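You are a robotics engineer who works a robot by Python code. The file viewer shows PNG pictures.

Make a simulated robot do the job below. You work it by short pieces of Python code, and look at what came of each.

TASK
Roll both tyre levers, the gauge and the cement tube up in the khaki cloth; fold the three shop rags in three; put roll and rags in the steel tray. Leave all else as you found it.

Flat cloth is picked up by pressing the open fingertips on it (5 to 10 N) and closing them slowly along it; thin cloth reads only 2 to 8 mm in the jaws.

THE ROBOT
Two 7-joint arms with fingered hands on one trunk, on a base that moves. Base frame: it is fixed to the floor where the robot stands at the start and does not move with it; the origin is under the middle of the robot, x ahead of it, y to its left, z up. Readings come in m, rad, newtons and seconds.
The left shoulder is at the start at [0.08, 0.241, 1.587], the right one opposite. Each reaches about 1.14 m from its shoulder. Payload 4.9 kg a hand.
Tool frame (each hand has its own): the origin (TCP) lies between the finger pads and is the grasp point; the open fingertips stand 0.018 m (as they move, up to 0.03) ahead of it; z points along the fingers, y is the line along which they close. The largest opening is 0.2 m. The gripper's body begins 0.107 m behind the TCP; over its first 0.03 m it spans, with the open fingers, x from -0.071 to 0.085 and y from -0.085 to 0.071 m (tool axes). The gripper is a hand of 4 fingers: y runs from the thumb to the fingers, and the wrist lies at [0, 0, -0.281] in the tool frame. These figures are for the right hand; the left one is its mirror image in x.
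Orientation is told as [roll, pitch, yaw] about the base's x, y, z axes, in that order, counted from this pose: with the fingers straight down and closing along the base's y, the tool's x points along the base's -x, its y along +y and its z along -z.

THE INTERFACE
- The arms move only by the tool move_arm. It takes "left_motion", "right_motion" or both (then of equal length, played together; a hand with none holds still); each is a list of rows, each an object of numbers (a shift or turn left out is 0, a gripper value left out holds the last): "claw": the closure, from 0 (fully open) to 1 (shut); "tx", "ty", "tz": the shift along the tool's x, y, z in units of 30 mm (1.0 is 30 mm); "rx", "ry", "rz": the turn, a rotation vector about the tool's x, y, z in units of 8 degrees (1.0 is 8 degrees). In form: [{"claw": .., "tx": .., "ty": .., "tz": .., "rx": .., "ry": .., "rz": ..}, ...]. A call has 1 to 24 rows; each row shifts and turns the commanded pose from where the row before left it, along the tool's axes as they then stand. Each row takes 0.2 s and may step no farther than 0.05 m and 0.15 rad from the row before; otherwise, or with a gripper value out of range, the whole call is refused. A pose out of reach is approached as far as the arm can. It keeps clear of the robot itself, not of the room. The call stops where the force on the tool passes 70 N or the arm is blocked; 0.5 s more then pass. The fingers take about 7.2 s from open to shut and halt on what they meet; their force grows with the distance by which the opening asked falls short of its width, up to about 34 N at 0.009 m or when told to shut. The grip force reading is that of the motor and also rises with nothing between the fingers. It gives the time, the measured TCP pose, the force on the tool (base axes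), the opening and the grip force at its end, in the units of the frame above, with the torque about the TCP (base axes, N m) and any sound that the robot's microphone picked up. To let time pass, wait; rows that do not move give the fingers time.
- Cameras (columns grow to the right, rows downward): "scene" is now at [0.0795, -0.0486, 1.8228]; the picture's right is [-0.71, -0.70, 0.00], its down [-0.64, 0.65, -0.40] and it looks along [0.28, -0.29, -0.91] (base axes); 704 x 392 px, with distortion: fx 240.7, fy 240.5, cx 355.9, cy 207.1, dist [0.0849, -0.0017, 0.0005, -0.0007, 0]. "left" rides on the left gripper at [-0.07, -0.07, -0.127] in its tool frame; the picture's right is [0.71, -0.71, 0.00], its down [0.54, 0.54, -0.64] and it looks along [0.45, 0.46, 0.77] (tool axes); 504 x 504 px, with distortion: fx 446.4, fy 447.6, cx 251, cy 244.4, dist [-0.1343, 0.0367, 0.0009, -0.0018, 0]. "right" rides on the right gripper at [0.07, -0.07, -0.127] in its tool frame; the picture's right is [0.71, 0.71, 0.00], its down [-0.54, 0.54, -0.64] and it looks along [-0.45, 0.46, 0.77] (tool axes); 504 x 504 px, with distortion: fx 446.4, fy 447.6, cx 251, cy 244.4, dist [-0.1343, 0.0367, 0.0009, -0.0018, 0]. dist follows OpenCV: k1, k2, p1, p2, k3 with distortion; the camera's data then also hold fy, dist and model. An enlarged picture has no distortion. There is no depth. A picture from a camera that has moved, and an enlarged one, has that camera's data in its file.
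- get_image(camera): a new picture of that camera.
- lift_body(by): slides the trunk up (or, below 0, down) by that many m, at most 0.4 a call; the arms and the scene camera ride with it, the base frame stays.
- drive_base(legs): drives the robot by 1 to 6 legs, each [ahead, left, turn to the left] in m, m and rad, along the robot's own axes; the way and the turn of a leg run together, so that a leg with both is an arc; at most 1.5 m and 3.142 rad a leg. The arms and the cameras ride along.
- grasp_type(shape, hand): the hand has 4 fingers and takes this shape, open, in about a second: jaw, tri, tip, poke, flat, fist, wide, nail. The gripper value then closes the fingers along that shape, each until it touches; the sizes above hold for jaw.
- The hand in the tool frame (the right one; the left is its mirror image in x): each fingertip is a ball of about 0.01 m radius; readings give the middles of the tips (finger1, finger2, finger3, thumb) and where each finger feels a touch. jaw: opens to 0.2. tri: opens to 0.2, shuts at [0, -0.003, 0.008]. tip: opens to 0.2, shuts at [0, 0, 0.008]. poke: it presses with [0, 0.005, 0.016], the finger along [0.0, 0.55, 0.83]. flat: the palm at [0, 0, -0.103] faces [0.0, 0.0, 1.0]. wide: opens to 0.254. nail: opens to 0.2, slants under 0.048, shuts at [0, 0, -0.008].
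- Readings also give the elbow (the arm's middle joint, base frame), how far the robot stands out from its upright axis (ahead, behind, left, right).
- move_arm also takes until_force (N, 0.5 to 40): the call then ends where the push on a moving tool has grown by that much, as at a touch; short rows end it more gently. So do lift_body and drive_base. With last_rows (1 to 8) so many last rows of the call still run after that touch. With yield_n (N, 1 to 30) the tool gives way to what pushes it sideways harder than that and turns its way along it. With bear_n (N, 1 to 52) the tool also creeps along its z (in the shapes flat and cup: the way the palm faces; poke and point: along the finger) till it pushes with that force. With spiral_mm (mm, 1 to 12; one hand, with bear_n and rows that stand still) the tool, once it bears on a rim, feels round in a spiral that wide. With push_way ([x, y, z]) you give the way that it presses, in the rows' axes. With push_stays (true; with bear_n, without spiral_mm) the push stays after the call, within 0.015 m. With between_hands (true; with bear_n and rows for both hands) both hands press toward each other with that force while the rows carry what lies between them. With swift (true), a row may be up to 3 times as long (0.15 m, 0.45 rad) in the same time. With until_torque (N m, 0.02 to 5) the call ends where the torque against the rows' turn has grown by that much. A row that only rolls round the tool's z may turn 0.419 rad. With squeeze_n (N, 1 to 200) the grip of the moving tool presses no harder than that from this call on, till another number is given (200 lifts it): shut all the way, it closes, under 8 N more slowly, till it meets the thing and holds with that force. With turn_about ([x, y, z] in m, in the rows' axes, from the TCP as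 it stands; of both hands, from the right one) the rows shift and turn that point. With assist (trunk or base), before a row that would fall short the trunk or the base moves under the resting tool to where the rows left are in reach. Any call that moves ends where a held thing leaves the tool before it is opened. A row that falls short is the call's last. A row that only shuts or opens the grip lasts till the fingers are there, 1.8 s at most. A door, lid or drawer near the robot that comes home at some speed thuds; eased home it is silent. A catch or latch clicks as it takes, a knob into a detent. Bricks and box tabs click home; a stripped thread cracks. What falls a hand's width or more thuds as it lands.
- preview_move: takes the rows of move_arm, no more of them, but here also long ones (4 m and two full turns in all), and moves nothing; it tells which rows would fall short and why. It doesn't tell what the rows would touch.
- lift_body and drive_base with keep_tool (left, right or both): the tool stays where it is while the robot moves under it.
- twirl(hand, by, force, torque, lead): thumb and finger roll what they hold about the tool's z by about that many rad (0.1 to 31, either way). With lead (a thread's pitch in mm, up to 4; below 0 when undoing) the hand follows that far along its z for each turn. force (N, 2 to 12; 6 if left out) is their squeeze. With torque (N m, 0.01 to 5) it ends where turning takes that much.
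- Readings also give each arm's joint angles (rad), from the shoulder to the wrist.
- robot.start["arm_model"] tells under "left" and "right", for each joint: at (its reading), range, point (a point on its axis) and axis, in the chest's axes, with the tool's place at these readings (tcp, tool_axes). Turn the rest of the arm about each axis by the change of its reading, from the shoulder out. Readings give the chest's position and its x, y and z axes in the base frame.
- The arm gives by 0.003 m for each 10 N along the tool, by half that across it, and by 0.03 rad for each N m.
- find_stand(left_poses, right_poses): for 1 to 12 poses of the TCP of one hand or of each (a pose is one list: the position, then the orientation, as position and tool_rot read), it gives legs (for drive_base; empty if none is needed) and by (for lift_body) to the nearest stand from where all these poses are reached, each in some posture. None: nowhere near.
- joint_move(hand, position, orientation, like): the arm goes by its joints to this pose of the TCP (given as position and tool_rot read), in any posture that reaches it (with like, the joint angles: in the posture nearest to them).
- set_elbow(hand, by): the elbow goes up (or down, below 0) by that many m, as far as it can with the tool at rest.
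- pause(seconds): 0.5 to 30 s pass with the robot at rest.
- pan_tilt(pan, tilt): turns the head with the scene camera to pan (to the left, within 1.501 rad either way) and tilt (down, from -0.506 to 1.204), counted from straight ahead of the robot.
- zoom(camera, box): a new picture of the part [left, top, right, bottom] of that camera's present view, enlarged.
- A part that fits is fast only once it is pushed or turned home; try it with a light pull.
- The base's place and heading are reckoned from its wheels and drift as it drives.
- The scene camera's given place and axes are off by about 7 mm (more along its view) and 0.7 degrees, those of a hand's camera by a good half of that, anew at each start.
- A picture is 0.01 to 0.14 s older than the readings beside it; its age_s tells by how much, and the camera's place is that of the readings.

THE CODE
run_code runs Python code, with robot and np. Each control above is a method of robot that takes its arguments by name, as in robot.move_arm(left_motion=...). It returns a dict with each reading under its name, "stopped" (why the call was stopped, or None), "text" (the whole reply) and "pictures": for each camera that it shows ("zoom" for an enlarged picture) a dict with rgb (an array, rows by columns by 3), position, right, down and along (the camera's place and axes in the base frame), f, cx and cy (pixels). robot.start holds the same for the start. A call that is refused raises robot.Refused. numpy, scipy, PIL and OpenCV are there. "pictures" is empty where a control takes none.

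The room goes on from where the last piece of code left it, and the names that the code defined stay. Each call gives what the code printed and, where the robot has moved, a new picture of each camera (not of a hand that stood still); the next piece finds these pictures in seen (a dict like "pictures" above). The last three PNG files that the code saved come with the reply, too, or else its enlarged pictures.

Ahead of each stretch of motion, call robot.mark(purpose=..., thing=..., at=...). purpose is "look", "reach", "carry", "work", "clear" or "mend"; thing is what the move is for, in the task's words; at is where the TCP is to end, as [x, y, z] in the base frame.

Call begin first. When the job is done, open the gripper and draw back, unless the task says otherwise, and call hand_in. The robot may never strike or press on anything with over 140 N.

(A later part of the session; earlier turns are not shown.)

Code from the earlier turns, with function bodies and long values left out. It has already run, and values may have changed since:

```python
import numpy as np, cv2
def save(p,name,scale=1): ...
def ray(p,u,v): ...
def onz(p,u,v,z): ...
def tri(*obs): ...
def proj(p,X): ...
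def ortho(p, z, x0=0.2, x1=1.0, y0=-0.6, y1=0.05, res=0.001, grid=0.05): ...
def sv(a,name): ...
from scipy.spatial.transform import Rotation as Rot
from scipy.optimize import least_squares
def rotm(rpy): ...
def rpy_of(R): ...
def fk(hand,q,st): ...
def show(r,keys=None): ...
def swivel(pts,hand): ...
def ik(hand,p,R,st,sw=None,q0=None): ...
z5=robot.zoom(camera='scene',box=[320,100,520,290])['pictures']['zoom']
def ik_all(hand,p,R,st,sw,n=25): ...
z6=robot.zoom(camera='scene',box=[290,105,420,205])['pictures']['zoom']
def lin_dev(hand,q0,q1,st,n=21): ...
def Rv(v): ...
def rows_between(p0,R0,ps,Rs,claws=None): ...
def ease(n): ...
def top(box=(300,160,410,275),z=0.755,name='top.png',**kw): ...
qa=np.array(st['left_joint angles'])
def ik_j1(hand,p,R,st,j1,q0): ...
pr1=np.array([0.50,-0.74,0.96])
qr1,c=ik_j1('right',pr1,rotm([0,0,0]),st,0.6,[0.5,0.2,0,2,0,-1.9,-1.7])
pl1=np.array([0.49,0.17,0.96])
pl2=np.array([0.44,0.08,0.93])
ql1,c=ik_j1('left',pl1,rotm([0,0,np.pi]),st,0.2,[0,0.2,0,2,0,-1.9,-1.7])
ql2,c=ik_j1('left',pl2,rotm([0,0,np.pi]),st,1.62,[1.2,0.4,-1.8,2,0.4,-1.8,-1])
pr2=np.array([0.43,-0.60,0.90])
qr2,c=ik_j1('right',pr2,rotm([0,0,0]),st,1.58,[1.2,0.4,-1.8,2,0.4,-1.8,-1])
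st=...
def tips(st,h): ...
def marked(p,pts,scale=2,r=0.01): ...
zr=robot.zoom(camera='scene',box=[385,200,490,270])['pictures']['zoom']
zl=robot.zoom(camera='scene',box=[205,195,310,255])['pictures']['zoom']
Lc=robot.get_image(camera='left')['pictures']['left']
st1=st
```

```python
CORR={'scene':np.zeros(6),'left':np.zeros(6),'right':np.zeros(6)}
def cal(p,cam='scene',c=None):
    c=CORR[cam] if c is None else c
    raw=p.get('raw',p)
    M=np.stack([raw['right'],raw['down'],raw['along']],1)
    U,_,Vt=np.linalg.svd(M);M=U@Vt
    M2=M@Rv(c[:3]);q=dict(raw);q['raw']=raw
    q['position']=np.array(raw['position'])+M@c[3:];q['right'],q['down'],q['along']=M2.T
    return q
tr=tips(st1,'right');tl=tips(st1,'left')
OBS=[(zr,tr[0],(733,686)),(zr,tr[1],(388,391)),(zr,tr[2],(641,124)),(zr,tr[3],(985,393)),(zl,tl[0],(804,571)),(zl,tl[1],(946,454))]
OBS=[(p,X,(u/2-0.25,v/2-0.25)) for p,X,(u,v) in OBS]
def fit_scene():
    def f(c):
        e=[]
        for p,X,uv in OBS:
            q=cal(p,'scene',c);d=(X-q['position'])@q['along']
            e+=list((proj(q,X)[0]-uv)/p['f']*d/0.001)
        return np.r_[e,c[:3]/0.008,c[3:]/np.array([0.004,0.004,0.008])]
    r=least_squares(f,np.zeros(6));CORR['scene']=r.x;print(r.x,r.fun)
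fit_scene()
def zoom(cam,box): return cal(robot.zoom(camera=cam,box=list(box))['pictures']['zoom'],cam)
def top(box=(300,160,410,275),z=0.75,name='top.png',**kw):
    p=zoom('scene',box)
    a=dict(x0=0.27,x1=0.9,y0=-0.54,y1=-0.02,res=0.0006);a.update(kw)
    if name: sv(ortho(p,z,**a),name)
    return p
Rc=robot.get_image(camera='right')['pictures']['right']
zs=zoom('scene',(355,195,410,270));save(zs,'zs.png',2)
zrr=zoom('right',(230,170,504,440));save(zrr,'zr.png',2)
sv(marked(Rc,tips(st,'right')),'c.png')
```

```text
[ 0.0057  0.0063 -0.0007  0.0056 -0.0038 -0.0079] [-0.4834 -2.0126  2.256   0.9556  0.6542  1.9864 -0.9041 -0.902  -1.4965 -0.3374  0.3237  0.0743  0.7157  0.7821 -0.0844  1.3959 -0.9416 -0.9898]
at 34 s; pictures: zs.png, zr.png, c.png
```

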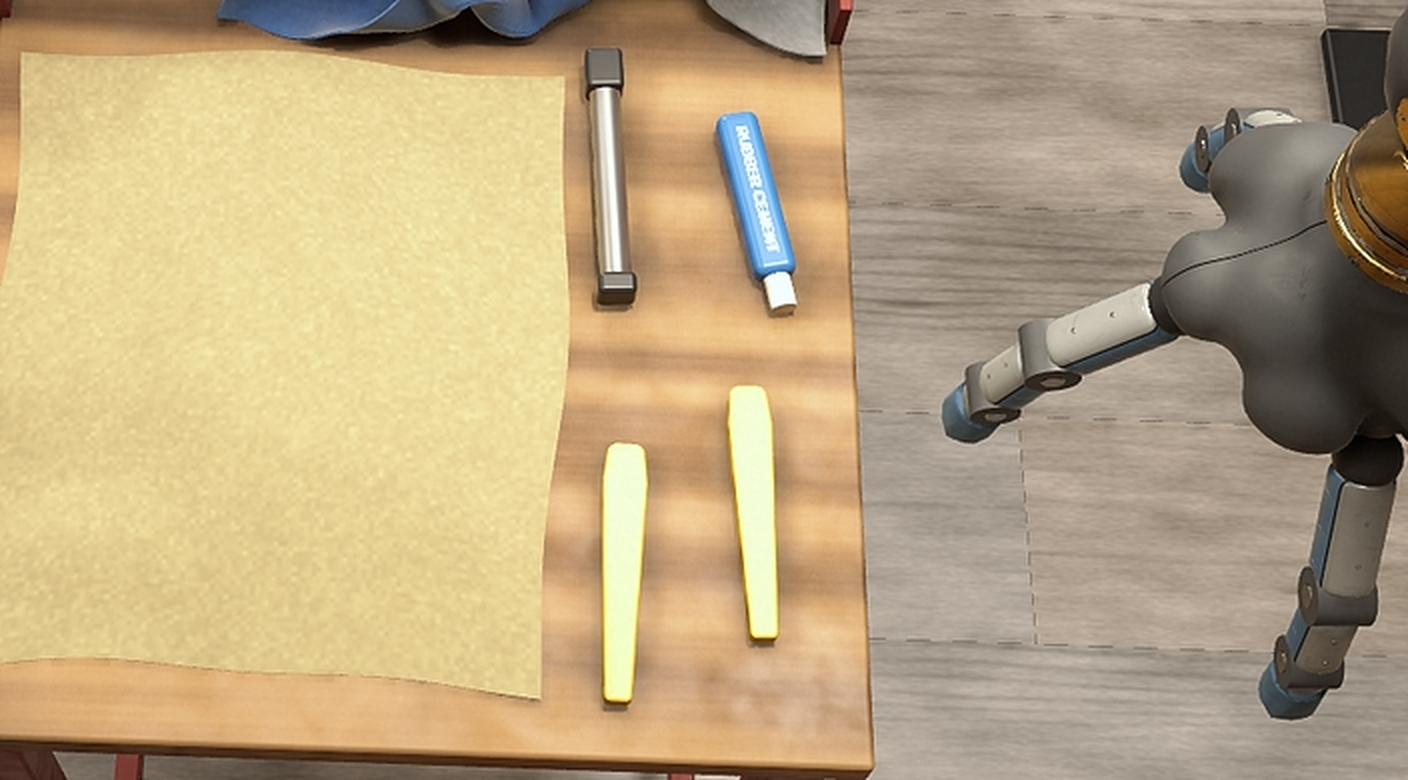

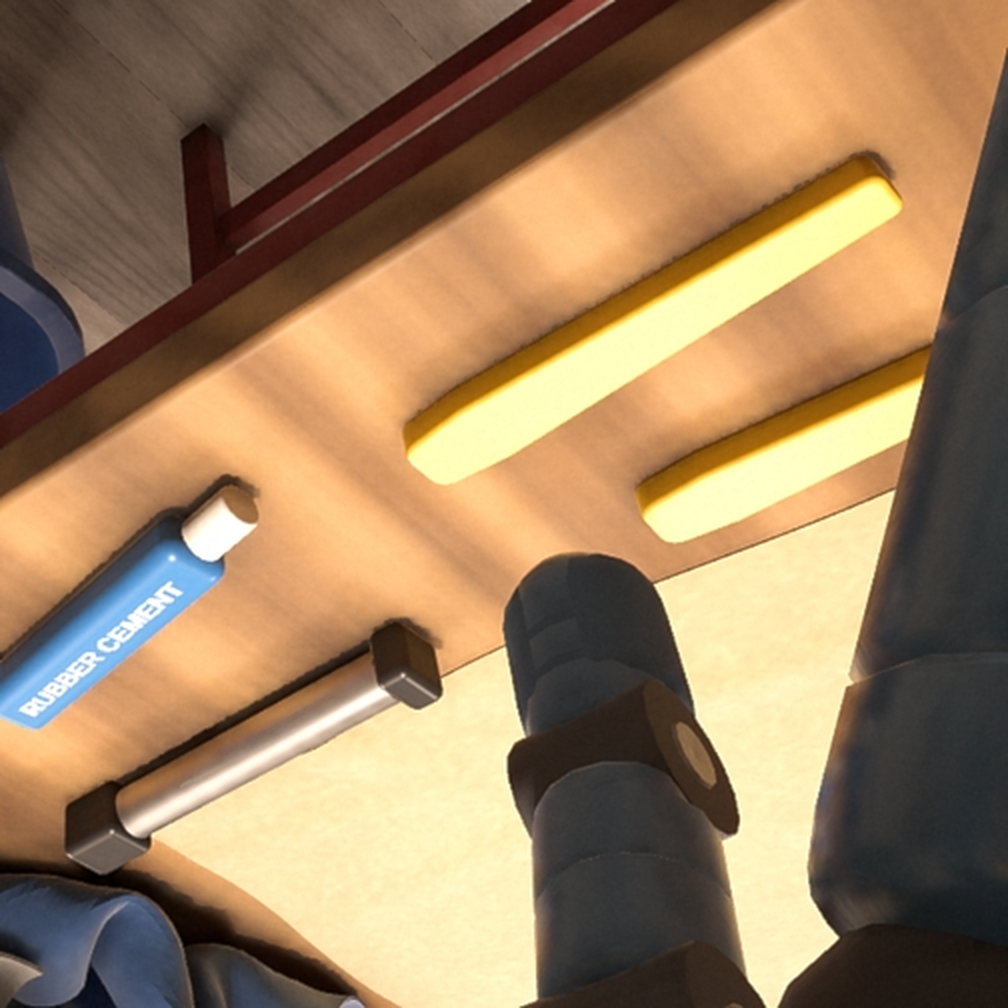

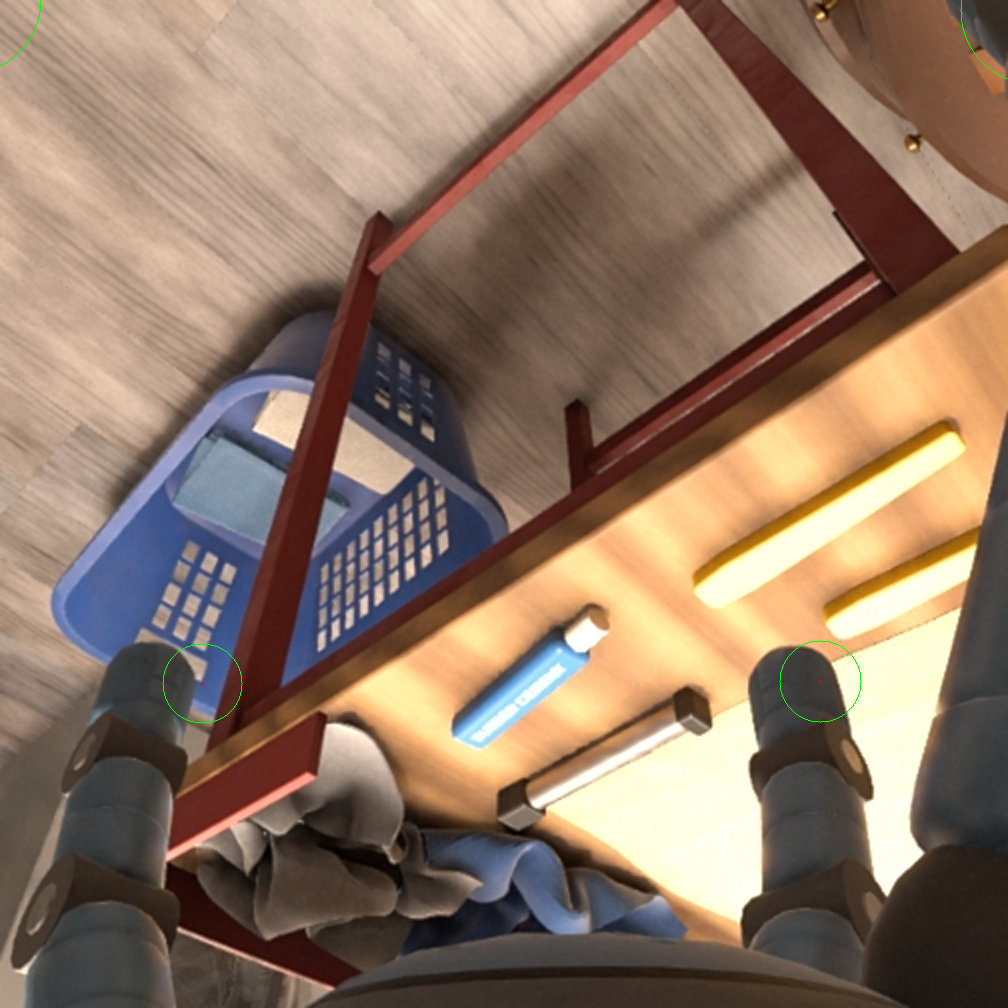

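```python
def h2(u,v,s=2): return ((u+0.5)/s-0.5,(v+0.5)/s-0.5)
FIX=[('scene',p,X,uv,0.0012) for p,X,uv in OBS]
FIX+=[('right',Rc,tr[2],h2(153,686),0.0015),('right',Rc,tr[1],h2(793,689),0.0015)]
FIX+=[('left',Lc,tl[i],h2(*uv),0.0015) for i,uv in ((0,(348,300)),(3,(678,294)),(1,(376,546)),(2,(648,543)))]
print(proj(Lc,tl)*2)
FEAT={'levR_near':[('scene',zs,h2(764,637)),('right',zrr,h2(889,191))],
'levR_far':[('scene',zs,h2(747,387)),('right',zrr,h2(425,470))],
'levL_far':[('scene',zs,h2(626,444)),('right',zrr,h2(657,528))],
'g_near':[('scene',zs,h2(617,281)),('right',zrr,h2(413,686))],
'g_far':[('scene',zs,h2(604,65)),('right',zrr,h2(108,846))],
'cap':[('scene',zs,h2(783,308)),('right',zrr,h2(240,505))],
'cloth_fl':[('scene',zs,h2(21,53)),('left',Lc,h2(596,686))]}
def bundle(verbose=True):
    names=list(FEAT)
    X0=np.array([tri(*[(cal(p,c),*uv) for c,p,uv in FEAT[n]])[0] for n in names])
    cams=['scene','left','right']
    def f(x):
        C={c:x[6*i:6*i+6] for i,c in enumerate(cams)};Xs=x[18:].reshape(-1,3);e=[]
        def res(c,p,X,uv,s):
            q=cal(p,c,C[c]);d=(X-q['position'])@q['along'];return list((proj(q,X)[0]-uv)/q['f']*d/s)
        for c,p,X,uv,s in FIX:e+=res(c,p,X,uv,s)
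        for n,X in zip(names,Xs):
            for c,p,uv in FEAT[n]:e+=res(c,p,X,uv,0.0008)
        e+=list(C['scene']/[.008,.008,.008,.004,.004,.008])
        for c in('left','right'):e+=list(C[c]/[.005,.005,.005,.003,.003,.005])
        return np.array(e)
    r=least_squares(f,np.r_[CORR['scene'],CORR['left'],CORR['right'],X0.ravel()])
    for i,c in enumerate(cams):CORR[c]=r.x[6*i:6*i+6]
    if verbose:
        print(CORR);print(np.round(r.fun,1))
        for n,X in zip(names,r.x[18:].reshape(-1,3)):print(n,X)
bundle()
```

```text
[[346.8998 288.1479]
 [372.5582 527.6197]
 [642.9625 532.6776]
 [673.6116 283.2841]]
{'scene': array([ 0.0058,  0.0068, -0.0007,  0.0049, -0.0036, -0.0079]), 'left': array([ 0.0024, -0.002 ,  0.0011, -0.0004, -0.0021,  0.0019]), 'right': array([-0.0017,  0.0024,  0.0003,  0.0073, -0.    ,  0.0064])}
[-0.3 -1.8  2.   0.7  0.6  1.6 -0.7 -0.8 -1.2 -0.3  0.3 -0.   1.3  0.1  0.6 -0.7  0.1  0.1  0.2  0.2 -0.1 -0.7  0.1  0.4 -0.  -0.   0.  -0.  -0.
  0.  -0.   0.  -0.   0.2 -0.1  0.1 -0.1  0.4 -0.3  0.2 -0.1  0.2 -0.2  0.1  0.1 -0.3  0.3 -0.2 -0.1 -0.2 -0.2 -0.1  0.7  0.8 -0.1  1.2 -0.9 -1.
  0.5 -0.4  0.2 -0.1 -0.7  0.4 -0.3  0.5  0.1  2.4 -0.   1.3]
levR_near [ 0.3726 -0.4181  0.7785]
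levR_far [ 0.4868 -0.4173  0.7788]
levL_far [ 0.4592 -0.362   0.7795]
g_near [ 0.5348 -0.36    0.7863]
g_far [ 0.6475 -0.3576  0.7853]
cap [ 0.5266 -0.4364  0.7765]
cloth_fl [ 0.6596 -0.0781  0.7737]
at 34 s; pictures: none, as the robot has not moved
```

```python
ZT=0.770
print('shelf near right top',tri((cal(z5),931/2,274/2),(cal(z6),1111/2,437/2)))
print('tray rim far right',tri((cal(z5),911/2,91/2),(cal(z6),1084/2,99/2)))
print('tray rim near right',tri((cal(z5),937/2,227/2),(cal(z6),1101/2,350/2)))
print('tray rim far left',tri((cal(z5),519/2,83/2),(cal(z6),355/2,79/2)))
print('tray rim near left',tri((cal(z5),517/2,216/2),(cal(z6),320/2,325/2)))
print('tray floor far right',tri((cal(z5),885/2,132/2),(cal(z6),1059/2,174/2)))
zs=cal(zs)
IT={}
for n,a,b,z in(('levR',(764,637),(747,387),0.778),('levL',(618,700),(626,444),0.778),('gauge',(617,281),(604,65),0.786),('cement',(776,272),(735,114),0.783)):
    A=onz(zs,*h2(*a),z);B=onz(zs,*h2(*b),z);IT[n]=(A,B);print(n,A,B,np.degrees(np.arctan2(*(B-A)[1::-1])))
for n,uv in(('fl',(21,53)),('fr',(564,77)),('nr',(541,698))):print(n,onz(zs,*h2(*uv),0.772))
robot.mark(purpose='reach',thing='tyre lever',at=[0.435,-0.418,0.78])
st=robot.grasp_type(shape='nail',hand='right');show(st,['right','stopped'])
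def top(box=(300,160,410,275),z=0.772,name='top.png',**kw):
    p=zoom('scene',box)
    a=dict(x0=0.27,x1=0.9,y0=-0.54,y1=-0.02,res=0.0006);a.update(kw)
    if name: sv(ortho(p,z,**a),name)
    return p
T0=top()
```

```text
shelf near right top (array([ 0.6775, -0.4746,  1.0607]), [0.0014, 0.0014])
tray rim far right (array([ 0.8446, -0.4639,  1.127 ]), [0.0002, 0.0002])
tray rim near right (array([ 0.6921, -0.4615,  1.1108]), [0.0006, 0.0006])
tray rim far left (array([ 0.864 , -0.0851,  1.1194]), [0.0005, 0.0005])
tray rim near left (array([ 0.711 , -0.0787,  1.1042]), [0.0007, 0.0007])
tray floor far right (array([ 0.845 , -0.4599,  1.0735]), [0.0011, 0.0011])
levR [ 0.3727 -0.4182  0.778 ] [ 0.4871 -0.4174  0.778 ] 0.36512584564666145
levL [ 0.3454 -0.3547  0.778 ] [ 0.4599 -0.3621  0.778 ] -3.7106053389562694
gauge [ 0.5353 -0.3601  0.786 ] [ 0.6473 -0.3577  0.786 ] 1.236239292501871
cement [ 0.5414 -0.4332  0.783 ] [ 0.6228 -0.419   0.783 ] 9.937420781959629
fl [ 0.6603 -0.0779  0.772 ]
fr [ 0.6483 -0.3394  0.772 ]
nr [ 0.3477 -0.3224  0.772 ]
stopped None
right_position [0.4301, -0.5995, 0.9005]
right_tool_rot [0.0, -0.003, 0.004]
right_wrist_force [-0.4, -0.7, 0.4]
right_torque [0.11, -0.01, -0.21]
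right_finger_gap 0.1999
right_gripper_force 0.0
right_shape nail
right_fingertips [[0.1433, 0.0008, -0.0105], [0.0007, 0.1088, 0.0079], [-0.1438, 0.0003, -0.0104], [-0.0003, -0.1103, 0.0078]]
right_joint angles [1.569, 0.852, -2.142, 1.93, 0.691, -1.417, -0.916]
right_elbow [0.09, -0.825, 1.275]
at 35 s; pictures: scene, top.png
```

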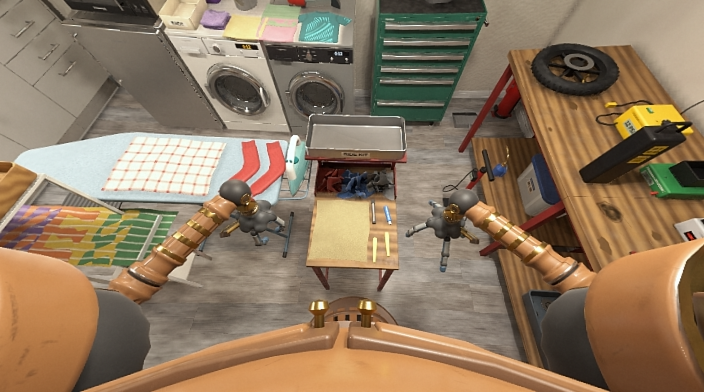

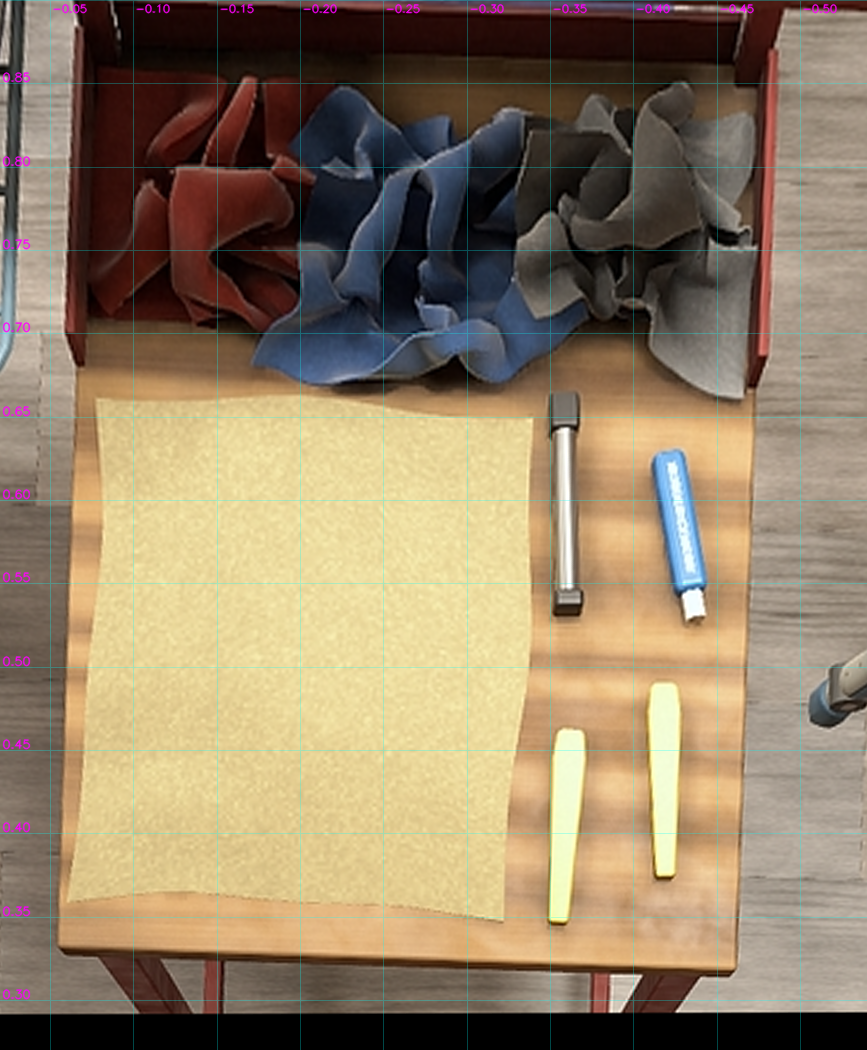

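```python
from scipy.interpolate import PchipInterpolator
from scipy.spatial.transform import Slerp
CLAW={'left':0.7,'right':0.0}
def pose(h): return np.array(st[h+'_position'],float),rotm(st[h+'_tool_rot'])
def gapclaw(g): return float(np.clip(1-g/0.2,0,1))
def make_rows(keys,v=0.03,w=0.11,n=None,smooth=True,nmin=2):
    # keys: {hand:[(pos,R or None,claw or None),...]} equal lengths; returns {hand:rows}
    K={};m=len(next(iter(keys.values())))
    for h,ks in keys.items():
        p,R=pose(h);c=CLAW[h];L=[(p,R,c)]
        for k in ks:
            k=list(k)+[None]*(3-len(k))
            p=np.array(k[0],float) if k[0] is not None else p;R=k[1] if k[1] is not None else R;c=k[2] if k[2] is not None else c
            L.append((p,R,c))
        K[h]=L
    dur=[max(max(np.linalg.norm(K[h][i+1][0]-K[h][i][0])/v,Rot.from_matrix(K[h][i][1].T@K[h][i+1][1]).magnitude()/w,abs(K[h][i+1][2]-K[h][i][2])/0.04,0.3) for h in K) for i in range(m)]
    T=np.r_[0,np.cumsum(dur)];N=n or max(nmin,int(np.ceil(T[-1]*1.1)))
    while True:
        tt=np.arange(1,N+1)/N
        if smooth: tt=0.7*tt+0.3*(0.5-0.5*np.cos(np.pi*tt))
        tt=np.minimum(tt*T[-1],T[-1]);out={};ok=True
        for h,L in K.items():
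            P=np.array([k[0] for k in L])
            ps=PchipInterpolator(T,P)(tt) if smooth else np.stack([np.interp(tt,T,P[:,j]) for j in range(3)],1)
            Rs=Slerp(T,Rot.from_matrix([k[1] for k in L]))(tt).as_matrix()
            cs=np.interp(tt,T,[k[2] for k in L])
            if all(abs(k[2]-L[0][2])<1e-9 for k in L): cs=None
            rows=rows_between(L[0][0],L[0][1],ps,Rs,cs);out[h]=rows
            for r in rows:
                if np.linalg.norm([r['tx'],r['ty'],r['tz']])*0.03>0.048 or np.linalg.norm([r['rx'],r['ry'],r['rz']])*np.radians(8)>0.146: ok=False
        if ok:break
        N+=1
    return out,{h:K[h][-1] for h in K}
def brief(hs=('left','right')):
    for h in hs:
        print(h,'p',st[h+'_position'],'rot',st[h+'_tool_rot'],'F',st[h+'_wrist_force'],'gap',st[h+'_finger_gap'],'gf',st[h+'_gripper_force'],'q',np.round(st[h+'_joint angles'],2))
    ex=[l for l in st['text'].split('\n') if not any(l.startswith(s) for s in('time_s','left_pos','right_pos','left_tool','right_tool','left_wrist','right_wrist','left_torq','right_torq','left_finger','right_finger','left_grip','right_grip','left_shape','right_shape','left_joint a','right_joint a','left_elbow','right_elbow','trunk','robot x','stands','chest','head'))]
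    print('t',st['time_s'],'stopped',st['stopped'],ex)
def run(rows,quiet=False,**kw):
    global st
    N=len(next(iter(rows.values())));nc=int(np.ceil(N/24));sz=int(np.ceil(N/nc))
    for i in range(0,N,sz):
        st=robot.move_arm(**{h+'_motion':r[i:i+sz] for h,r in rows.items()},**kw)
        for h,r in rows.items():
            for x in r[i:i+sz]:
                if 'claw' in x: CLAW[h]=x['claw']
        if st['stopped']: break
    if not quiet or st['stopped']: brief(list(rows))
    return st
def go(left=None,right=None,v=0.03,w=0.11,n=None,smooth=True,quiet=False,dry=False,**kw):
    keys={h:k for h,k in(('left',left),('right',right)) if k is not None}
    rows,end=make_rows(keys,v,w,n,smooth)
    if dry:
        N=len(next(iter(rows.values())));print('rows',N)
        if N>24: rows,end=make_rows_dry(keys)
        print(robot.preview_move(**{h+'_motion':r for h,r in rows.items()})['text']);return
    return run(rows,quiet,**kw)
def make_rows_dry(keys):
    out={}
    for h,ks in keys.items():
        p,R=pose(h);p0,R0=p,R;ps=[];Rs=[]
        for k in ks:
            k=list(k)+[None]*(3-len(k))
            p=np.array(k[0],float) if k[0] is not None else p;R=k[1] if k[1] is not None else R
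            ps.append(p);Rs.append(R)
        out[h]=rows_between(p0,R0,ps,Rs)
    return out,None
def Rd(yaw=0,fwd=0,side=0):
    # fingers down, yawed; then tipped so that the fingers point ahead by fwd and to the left by side (degrees)
    return Rv(np.radians([side,-fwd,0]))@rotm([0,0,np.radians(yaw)])
A,B=IT['levR'];c=A+(B-A)*0.55
robot.mark(purpose='reach',thing='tyre lever',at=[c[0],c[1],0.775])
go(right=[([c[0],c[1]-0.03,0.86],Rd(0.4),0.6),([c[0],c[1],0.815],Rd(0.4),gapclaw(0.032))])
print(st['right_fingertips'])
```

```text
right p [0.4355, -0.4188, 0.8142] rot [-0.002, 0.002, 0.003] F [-1.5, 0.3, 1.0] gap 0.0326 gf 0.1 q [ 1.28  0.57 -2.12  1.71  0.48 -1.41 -0.73]
t 41.2 stopped None ["right joints allow a turn about the tool's z of: [4.014, -3.142]"]
[[0.146, 0.0005, -0.0129], [0.0003, 0.0248, -0.0083], [-0.145, -0.0005, -0.0122], [0.0001, -0.0264, -0.0079]]
at 41 s; pictures: scene, right
```

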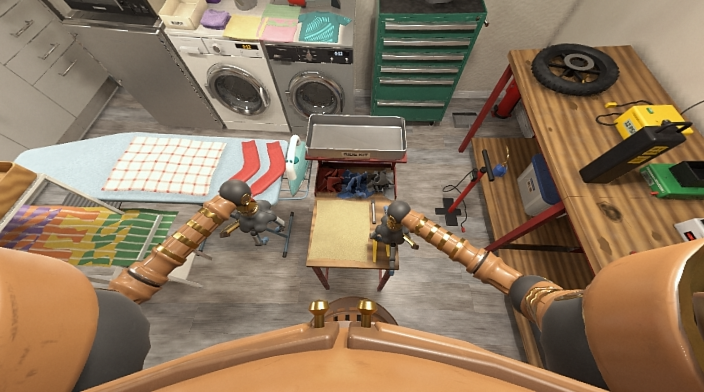

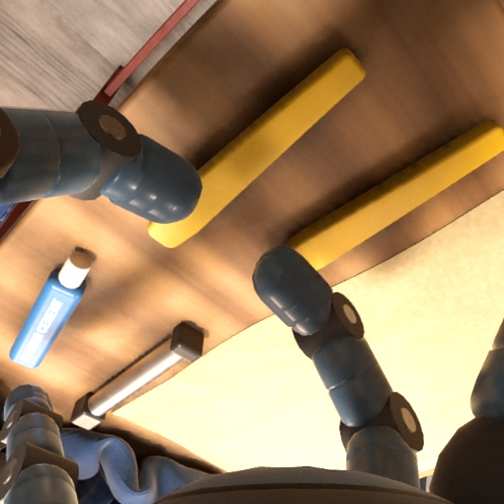

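```python
def hand_top(h,z,cx,cy,half=0.09,name='h.png',res=0.0003,grid=0.02):
    p=cal(robot.get_image(camera=h)['pictures'][h],h)
    im=ortho(p,z,x0=cx-half,x1=cx+half,y0=cy-half,y1=cy+half,res=res,grid=grid)
    for t in list(tips(st,h))+[pose(h)[0]]:
        cv2.circle(im,(int((cy+half-t[1])/res),int((cx+half-t[0])/res)),3 if np.allclose(t,pose(h)[0]) else int(0.01/res),(0,255,0),1)
    sv(im,name);return p
Rp=hand_top('right',0.778,0.44,-0.40,half=0.12)
```

```text
at 41 s; pictures: h.png
```

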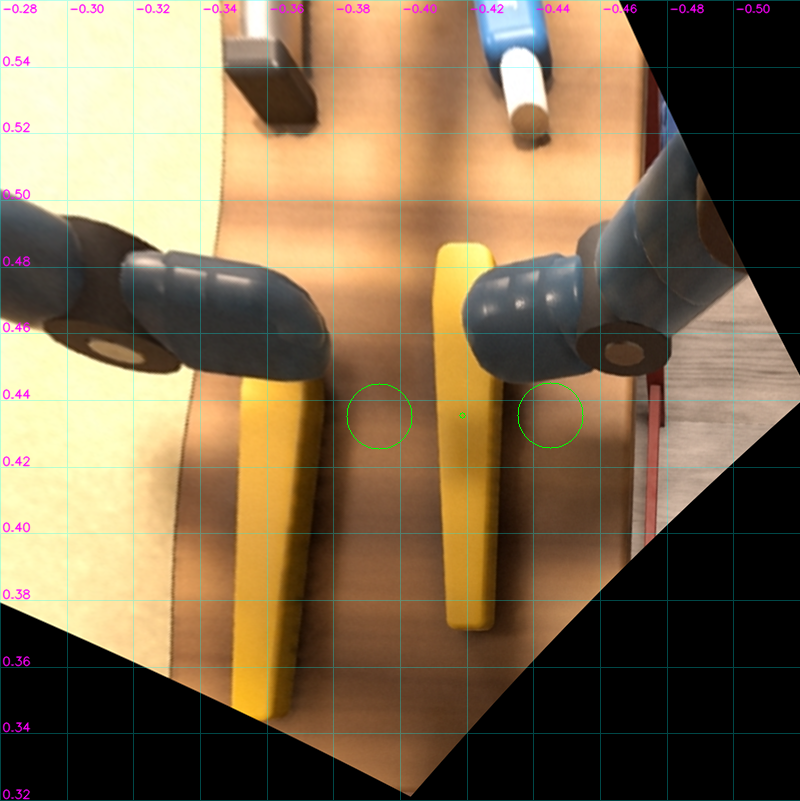

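```python
go(right=[([0.436,-0.418,0.779],Rd(0.4,5))],v=0.012)
go(right=[([0.436,-0.418,0.767],None)],v=0.003,smooth=False,until_force=5)
print(st['right_fingertips'])
```

```text
right p [0.4362, -0.4175, 0.7792] rot [-0.003, -0.089, 0.009] F [-1.0, 0.3, 0.2] gap 0.0326 gf 0.0 q [ 1.32  0.56 -2.21  1.66  0.38 -1.27 -0.7 ]
t 42.5 stopped None ["right joints allow a turn about the tool's z of: [4.014, -3.142]"]
right p [0.4363, -0.4173, 0.7754] rot [0.002, -0.087, 0.009] F [-2.4, -0.4, 0.9] gap 0.0317 gf 0.1 q [ 1.32  0.56 -2.21  1.65  0.38 -1.26 -0.7 ]
t 43.9 stopped stopped in row 4 (right hand): the force on the tool changed by as much as was asked; the commanded pose now lies on the row's line, as far along as the tool got ['right_touch: [-, [0.0, 0.0475, -0.0046], -, -]', "right joints allow a turn about the tool's z of: [4.014, -3.142]", "stopped in row 4 (right hand): the force on the tool changed by as much as was asked; the commanded pose now lies on the row's line, as far along as the tool got"]
[[0.146, 0.0005, -0.0129], [-0.0002, 0.0255, -0.0079], [-0.145, -0.0005, -0.0122], [0.0001, -0.0264, -0.0079]]
at 44 s; pictures: scene, right
```

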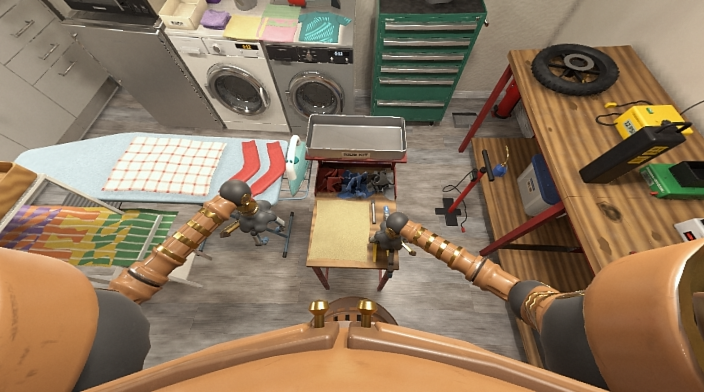

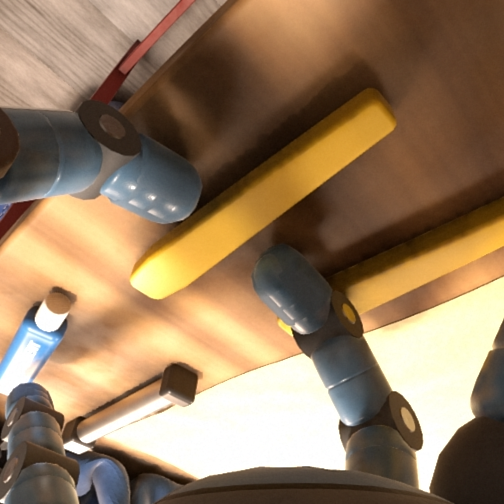

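```python
robot.mark(purpose='reach',thing='tyre lever',at=[0.436,-0.419,0.773])
run({'right':[dict(claw=1.0,ty=-0.05)]+[dict(claw=1.0)]*4},bear_n=3,squeeze_n=6)
print(st['right_fingertips'])
robot.mark(purpose='carry',thing='tyre lever',at=[0.455,-0.2,0.78])
p,R=pose('right')
go(right=[(p+[0,0,0.03],R)],v=0.009)
```

```text
right p [0.4364, -0.4189, 0.775] rot [0.0, -0.092, 0.009] F [-1.4, 0.8, 2.5] gap 0.0127 gf 5.3 q [ 1.32  0.56 -2.22  1.65  0.38 -1.25 -0.7 ]
t 45.4 stopped None ['left_mean force: [-0.5, 1.15, -1.86]', 'right_mean force: [-2.01, 0.57, 1.07]', 'right_touch: [-, [0.0001, 0.0085, -0.0049], [-0.1365, 0.0006, 0.0026], [0.0005, -0.0093, -0.0054]]', "right joints allow a turn about the tool's z of: [4.014, -3.142]"]
[[0.1355, 0.0003, -0.0052], [-0.0001, 0.0165, -0.0078], [-0.1366, 0.0003, -0.0056], [-0.0003, -0.016, -0.0077]]
right p [0.4362, -0.4194, 0.8046] rot [-0.002, -0.084, 0.009] F [0.2, 0.6, -1.9] gap 0.0118 gf 5.6 q [ 1.32  0.59 -2.21  1.73  0.4  -1.32 -0.68]
t 46.7 stopped None ['right_touch: [-, [-0.0043, 0.0083, -0.001], -, [-0.0054, -0.0084, 0.0004]]', "right joints allow a turn about the tool's z of: [4.014, -3.142]"]
at 47 s; pictures: scene, right
```

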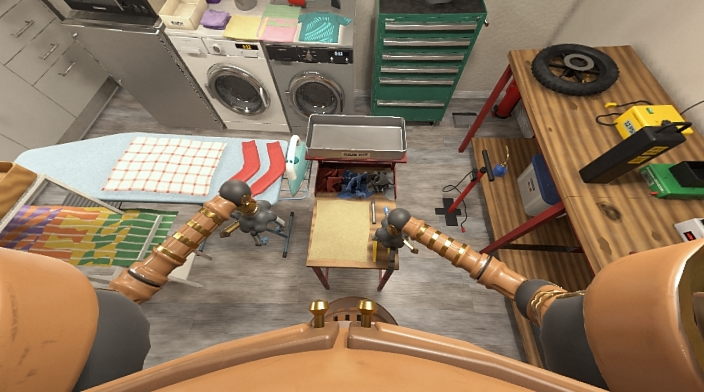

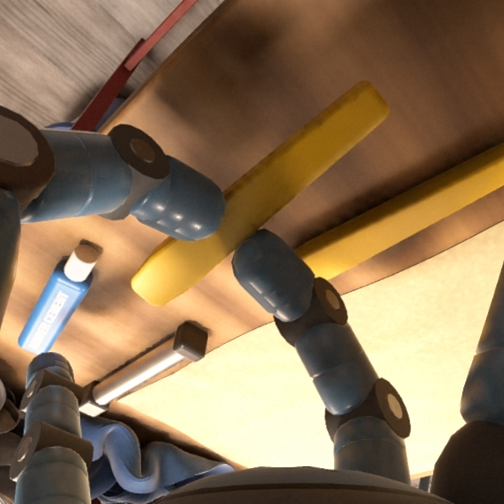

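```python
go(right=[([0.446,-0.31,0.82],Rd(45,2)),([0.458,-0.20,0.80],Rd(87.5)),([0.458,-0.193,0.7795],Rd(87.5))],v=0.025,w=0.12)
robot.mark(purpose='clear',thing='tyre lever',at=[0.458,-0.193,0.81])
run({'right':[dict(claw=gapclaw(0.028))]*2})
A,B=IT['levL'];c=A+(B-A)*0.55
robot.mark(purpose='reach',thing='second tyre lever',at=[c[0],c[1],0.775])
go(right=[([0.458,-0.195,0.805],Rd(87.5)),([0.43,-0.29,0.825],Rd(40,2)),([c[0],c[1],0.805],Rd(-3.7,5),gapclaw(0.032))],v=0.025,w=0.12)
Rp=hand_top('right',0.778,0.44,-0.34,half=0.12)
T0=top()
```

```text
right p [0.459, -0.1917, 0.7849] rot [-0.002, -0.007, 1.522] F [-0.4, -0.1, 14.0] gap 0.0115 gf 6.1 q [ 0.32  0.7  -1.84  1.34  0.73 -1.21 -1.78]
t 50.1 stopped None ['right_touch: [-, [-0.0033, 0.0088, 0.0002], -, [-0.0049, -0.009, 0.0009]]', "right joints allow a turn about the tool's z of: [5.236, -1.571]"]
right p [0.4599, -0.1913, 0.7856] rot [-0.002, -0.007, 1.522] F [-1.0, -0.4, -0.4] gap 0.0278 gf 0.0 q [ 0.32  0.7  -1.84  1.34  0.72 -1.21 -1.78]
t 52.2 stopped None ['left_mean force: [-0.33, 0.52, -2.16]', 'right_mean force: [-1.12, -0.39, -0.02]', "right joints allow a turn about the tool's z of: [5.236, -1.571]"]
right p [0.4082, -0.3598, 0.8004] rot [0.0, -0.087, -0.063] F [1.3, 2.0, 0.6] gap 0.0319 gf 0.0 q [ 1.27  0.52 -2.24  1.74  0.32 -1.36 -0.52]
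t 55.9 stopped None ["right joints allow a turn about the tool's z of: [3.84, -3.491]"]
at 56 s; pictures: scene, right, h.png, top.png
```

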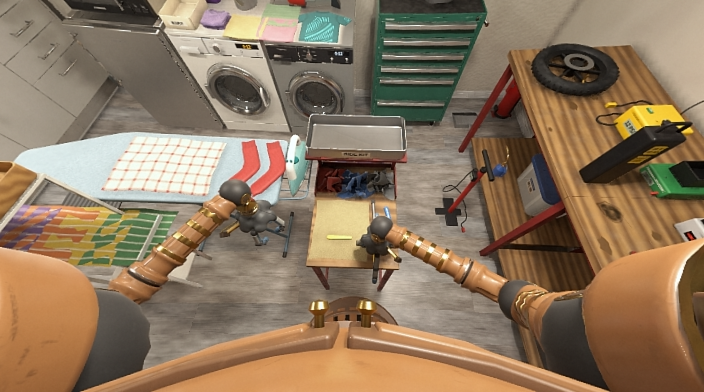

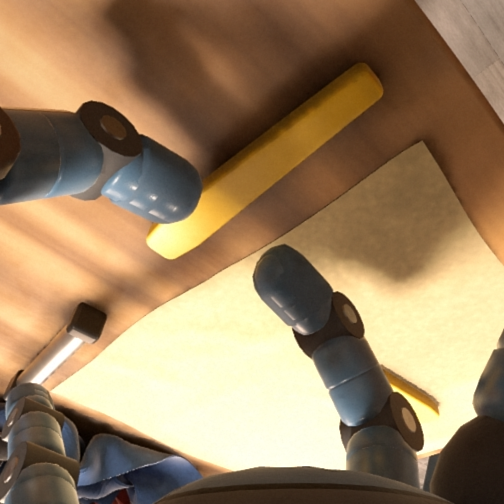

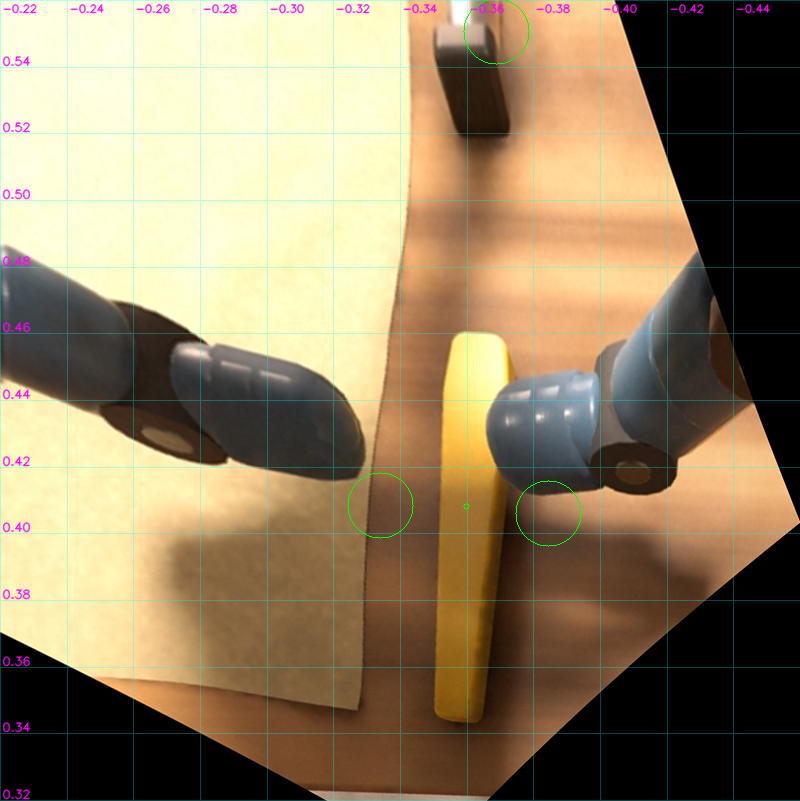

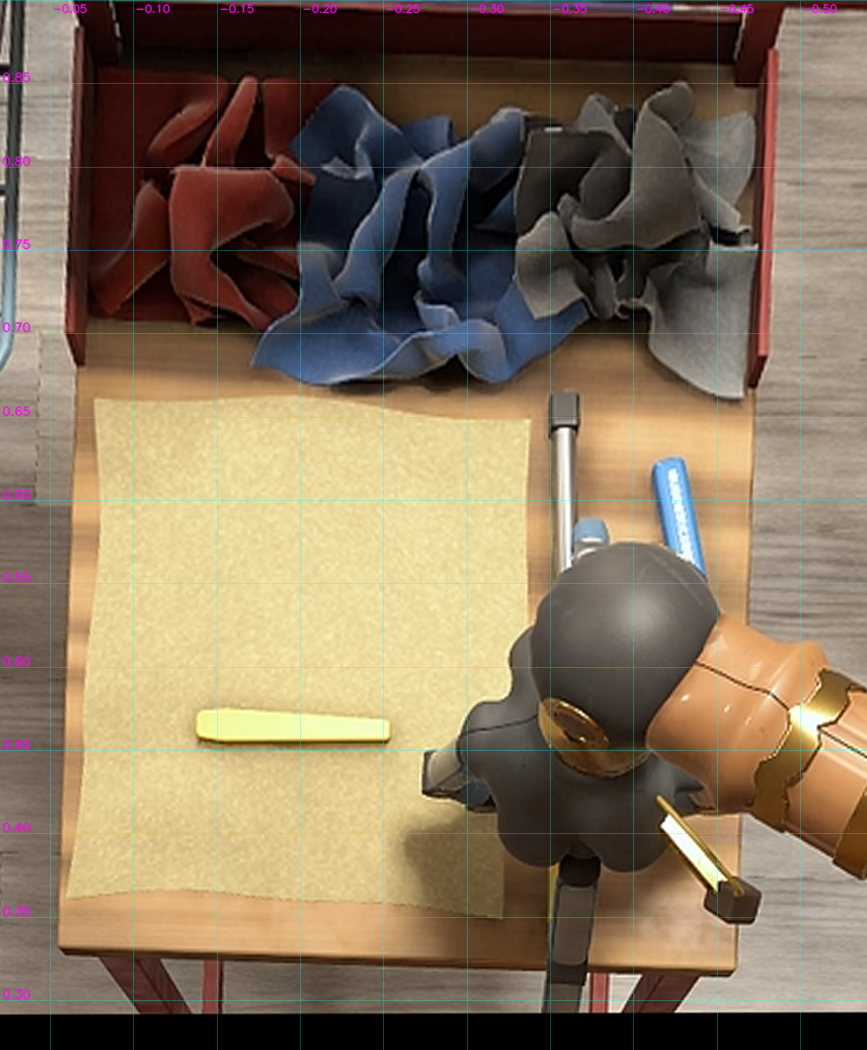

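```python
CMD={}
def pose(h): 
    if h in CMD: return CMD[h][0].copy(),CMD[h][1].copy()
    return meas(h)
def meas(h): return np.array(st[h+'_position'],float),rotm(st[h+'_tool_rot'])
def run(rows,quiet=False,**kw):
    global st
    N=len(next(iter(rows.values())));nc=int(np.ceil(N/24));sz=int(np.ceil(N/nc))
    for i in range(0,N,sz):
        P={h:pose(h) for h in rows}
        st=robot.move_arm(**{h+'_motion':r[i:i+sz] for h,r in rows.items()},**kw)
        for h,r in rows.items():
            p,R=P[h]
            for x in r[i:i+sz]:
                if 'claw' in x: CLAW[h]=x['claw']
                p=p+R@np.array([x.get(k,0) for k in('tx','ty','tz')])*0.03;R=R@Rv(np.radians(8)*np.array([x.get(k,0) for k in('rx','ry','rz')]))
            pm,Rm=meas(h);F=np.linalg.norm(st[h+'_wrist_force'])
            moved=np.linalg.norm(p-P[h][0])>0.01
            if st['stopped'] or 'bear_n' in kw or 'short' in st['text']:
                CMD[h]=(pm-np.array([0,0,max(0,st[h+'_wrist_force'][2])*0.0003]),Rm)
                if st['stopped']: CLAW[h]=CLAW[h]
            elif F<5 and moved and i+sz>=N and not st.get(h+'_touch'): CMD[h]=(pm if np.linalg.norm(pm-p)>0.0015 else p,Rm if Rot.from_matrix(Rm.T@R).magnitude()>0.012 else R)
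            else: CMD[h]=(p,R)
        if st['stopped']: break
    if not quiet or st['stopped']: brief(list(rows))
    return st
go(right=[([0.408,-0.3602,0.781],Rd(-3.7,7),gapclaw(0.029))],v=0.012)
go(right=[([0.408,-0.3602,0.769],None)],v=0.003,smooth=False,until_force=5)
run({'right':[dict(claw=1.0)]*4},bear_n=3,squeeze_n=6)
robot.mark(purpose='carry',thing='second tyre lever',at=[0.481,-0.203,0.792])
p,R=pose('right')
go(right=[(p+[0,0,0.03],R)],v=0.009)
```

```text
right p [0.4075, -0.3605, 0.7804] rot [0.007, -0.115, -0.063] F [-1.2, 0.5, 2.4] gap 0.029 gf 0.1 q [ 1.28  0.52 -2.28  1.7   0.29 -1.3  -0.5 ]
t 56.7 stopped None ["right joints allow a turn about the tool's z of: [3.84, -3.491]"]
right p [0.4078, -0.3604, 0.7721] rot [0.007, -0.115, -0.063] F [-0.5, 0.6, 2.1] gap 0.0286 gf 0.0 q [ 1.27  0.51 -2.28  1.67  0.29 -1.28 -0.5 ]
t 58.4 stopped stopped in row 5 (right hand): the force on the tool changed by as much as was asked; the commanded pose now lies on the row's line, as far along as the tool got ['right_touch: [-, -, -, [0.0066, -0.0167, 0.0006]]', "right joints allow a turn about the tool's z of: [3.84, -3.491]", "stopped in row 5 (right hand): the force on the tool changed by as much as was asked; the commanded pose now lies on the row's line, as far along as the tool got"]
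right p [0.4076, -0.3601, 0.7716] rot [0.007, -0.124, -0.063] F [-1.1, 1.4, 2.7] gap 0.0139 gf 6.3 q [ 1.27  0.51 -2.28  1.67  0.28 -1.27 -0.49]
t 60.5 stopped None ['left_mean force: [-0.23, 0.26, -2.03]', 'right_mean force: [0.07, 0.81, 3.05]', 'right_touch: [-, [0.0003, 0.009, -0.0083], -, [0.0016, -0.008, -0.0057]]', "right joints allow a turn about the tool's z of: [3.84, -3.491]"]
right p [0.4073, -0.3601, 0.8019] rot [0.007, -0.117, -0.063] F [-1.2, 1.4, -1.2] gap 0.0139 gf 6.0 q [ 1.27  0.54 -2.27  1.76  0.3  -1.34 -0.48]
t 61.8 stopped None ['right_touch: [-, [0.0003, 0.01, -0.008], -, [-0.0005, -0.0078, -0.0072]]', "right joints allow a turn about the tool's z of: [3.84, -3.491]"]
at 62 s; pictures: scene, right
```

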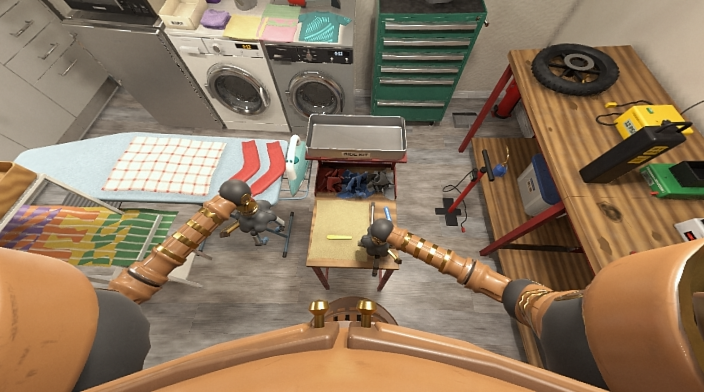

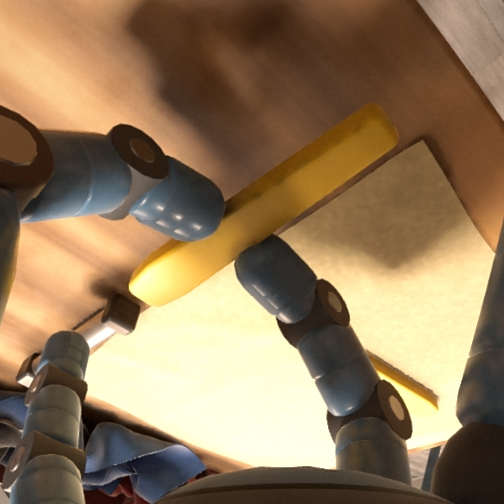

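```python
go(right=[([0.44,-0.30,0.825],Rd(-45,3)),([0.477,-0.21,0.805],Rd(-92.5)),([0.478,-0.204,0.786],Rd(-92.5))],v=0.025,w=0.12)
robot.mark(purpose='clear',thing='second tyre lever',at=[0.478,-0.204,0.82])
run({'right':[dict(claw=gapclaw(0.026))]*2})
robot.mark(purpose='reach',thing='cement tube',at=[0.58,-0.426,0.785])
go(right=[([0.478,-0.206,0.812],Rd(-92.5)),([0.51,-0.36,0.86],Rd(-55),0.6)],v=0.03,w=0.12)
st=robot.grasp_type(shape='jaw',hand='right');CLAW['right']=0;brief(['right'])
T0=top()
```

```text
right p [0.4777, -0.2038, 0.787] rot [0.0, -0.002, -1.614] F [1.0, -0.3, 2.1] gap 0.0134 gf 6.1 q [ 1.59 -0.35 -1.83  1.32 -0.34 -1.42  0.35]
t 65.5 stopped None ['right_touch: [-, [0.0002, 0.0085, -0.0081], -, [0.0004, -0.0078, -0.0081]]', "right joints allow a turn about the tool's z of: [3.316, -3.491]"]
right p [0.4778, -0.2038, 0.787] rot [0.002, -0.002, -1.613] F [1.1, -0.3, 1.5] gap 0.0259 gf 0.0 q [ 1.59 -0.35 -1.83  1.32 -0.34 -1.42  0.35]
t 66.8 stopped None ['left_mean force: [-0.62, 0.09, -2.23]', 'right_mean force: [1.11, -0.26, 1.55]', "right joints allow a turn about the tool's z of: [3.316, -3.491]"]
right p [0.5105, -0.3606, 0.8606] rot [-0.002, 0.01, -0.963] F [-0.9, 2.1, -0.4] gap 0.0794 gf 0.1 q [ 1.63 -0.18 -1.76  1.63 -0.16 -1.66 -0.48]
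t 69.1 stopped None ["right joints allow a turn about the tool's z of: [4.189, -2.618]"]
right p [0.5104, -0.36, 0.8605] rot [-0.003, 0.007, -0.963] F [0.1, 1.6, -0.3] gap 0.1925 gf 0.1 q [ 1.63 -0.18 -1.76  1.63 -0.17 -1.66 -0.48]
t 70.0 stopped None []
at 70 s; pictures: scene, right, top.png
```

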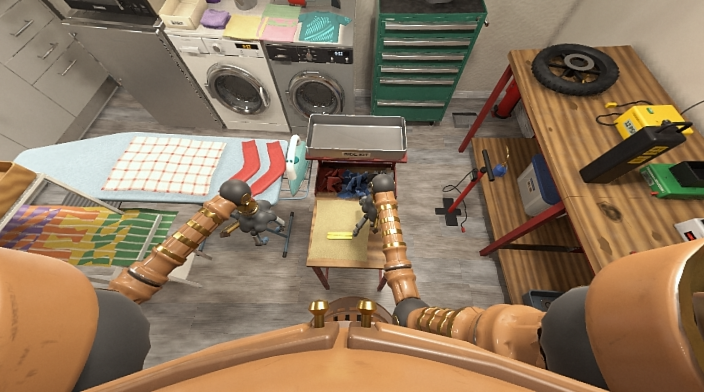

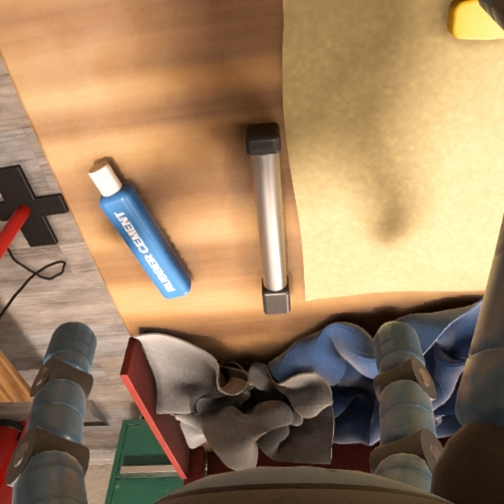

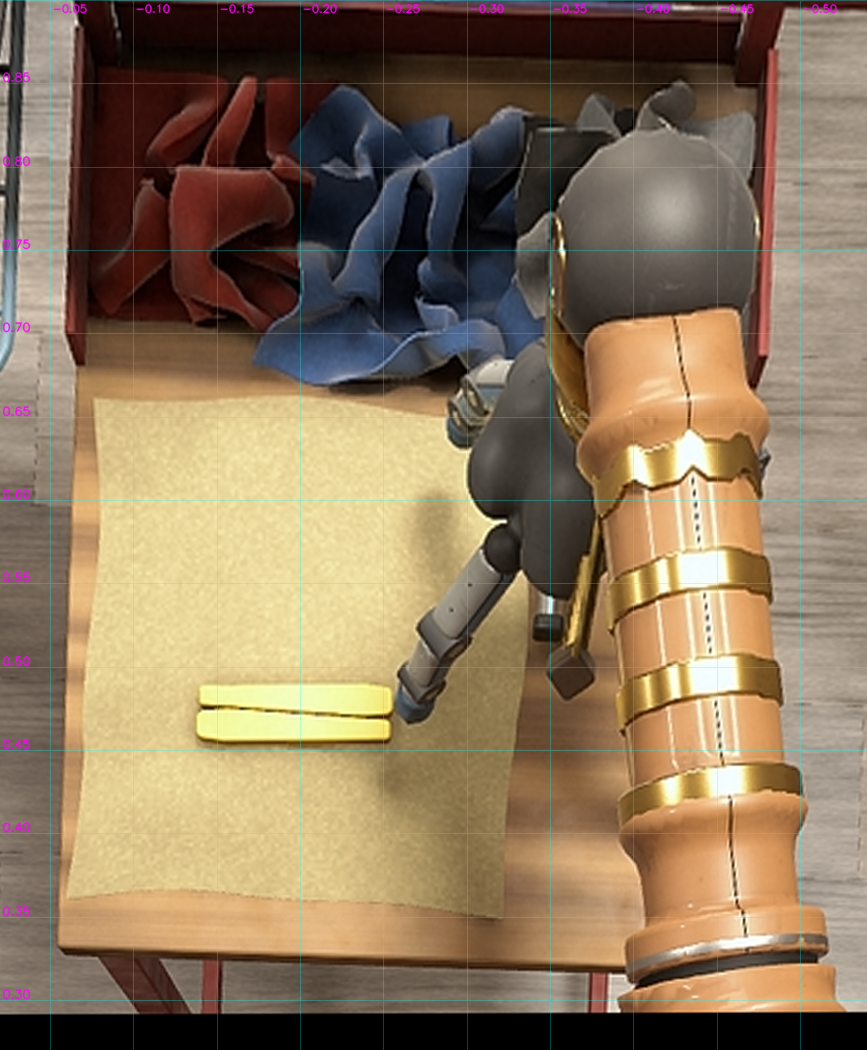

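```python
Rp=hand_top('right',0.783,0.58,-0.38,half=0.1,res=0.00025,grid=0.01)
for n,uv,z in(('g_near',(263,140),0.786),('g_far',(277,302),0.786),('c_cap',(101,171),0.782),('c_sh',(116,201),0.783),('c_far',(178,292),0.783)):print(n,onz(Rp,*uv,z))
print(st['right_fingertips'],st['right_elbow'])
```

```text
g_near [ 0.5176 -0.3491  0.786 ]
g_far [ 0.6315 -0.3578  0.786 ]
c_cap [ 0.5217 -0.4354  0.782 ]
c_sh [ 0.5405 -0.4337  0.783 ]
c_far [ 0.6144 -0.4195  0.783 ]
[[0.1103, 0.0002, 0.0078], [-0.0005, 0.1085, 0.0091], [-0.1115, -0.0001, 0.0077], [0.0005, -0.108, 0.0092]] [0.099, -0.421, 1.147]
at 70 s; pictures: h.png
```

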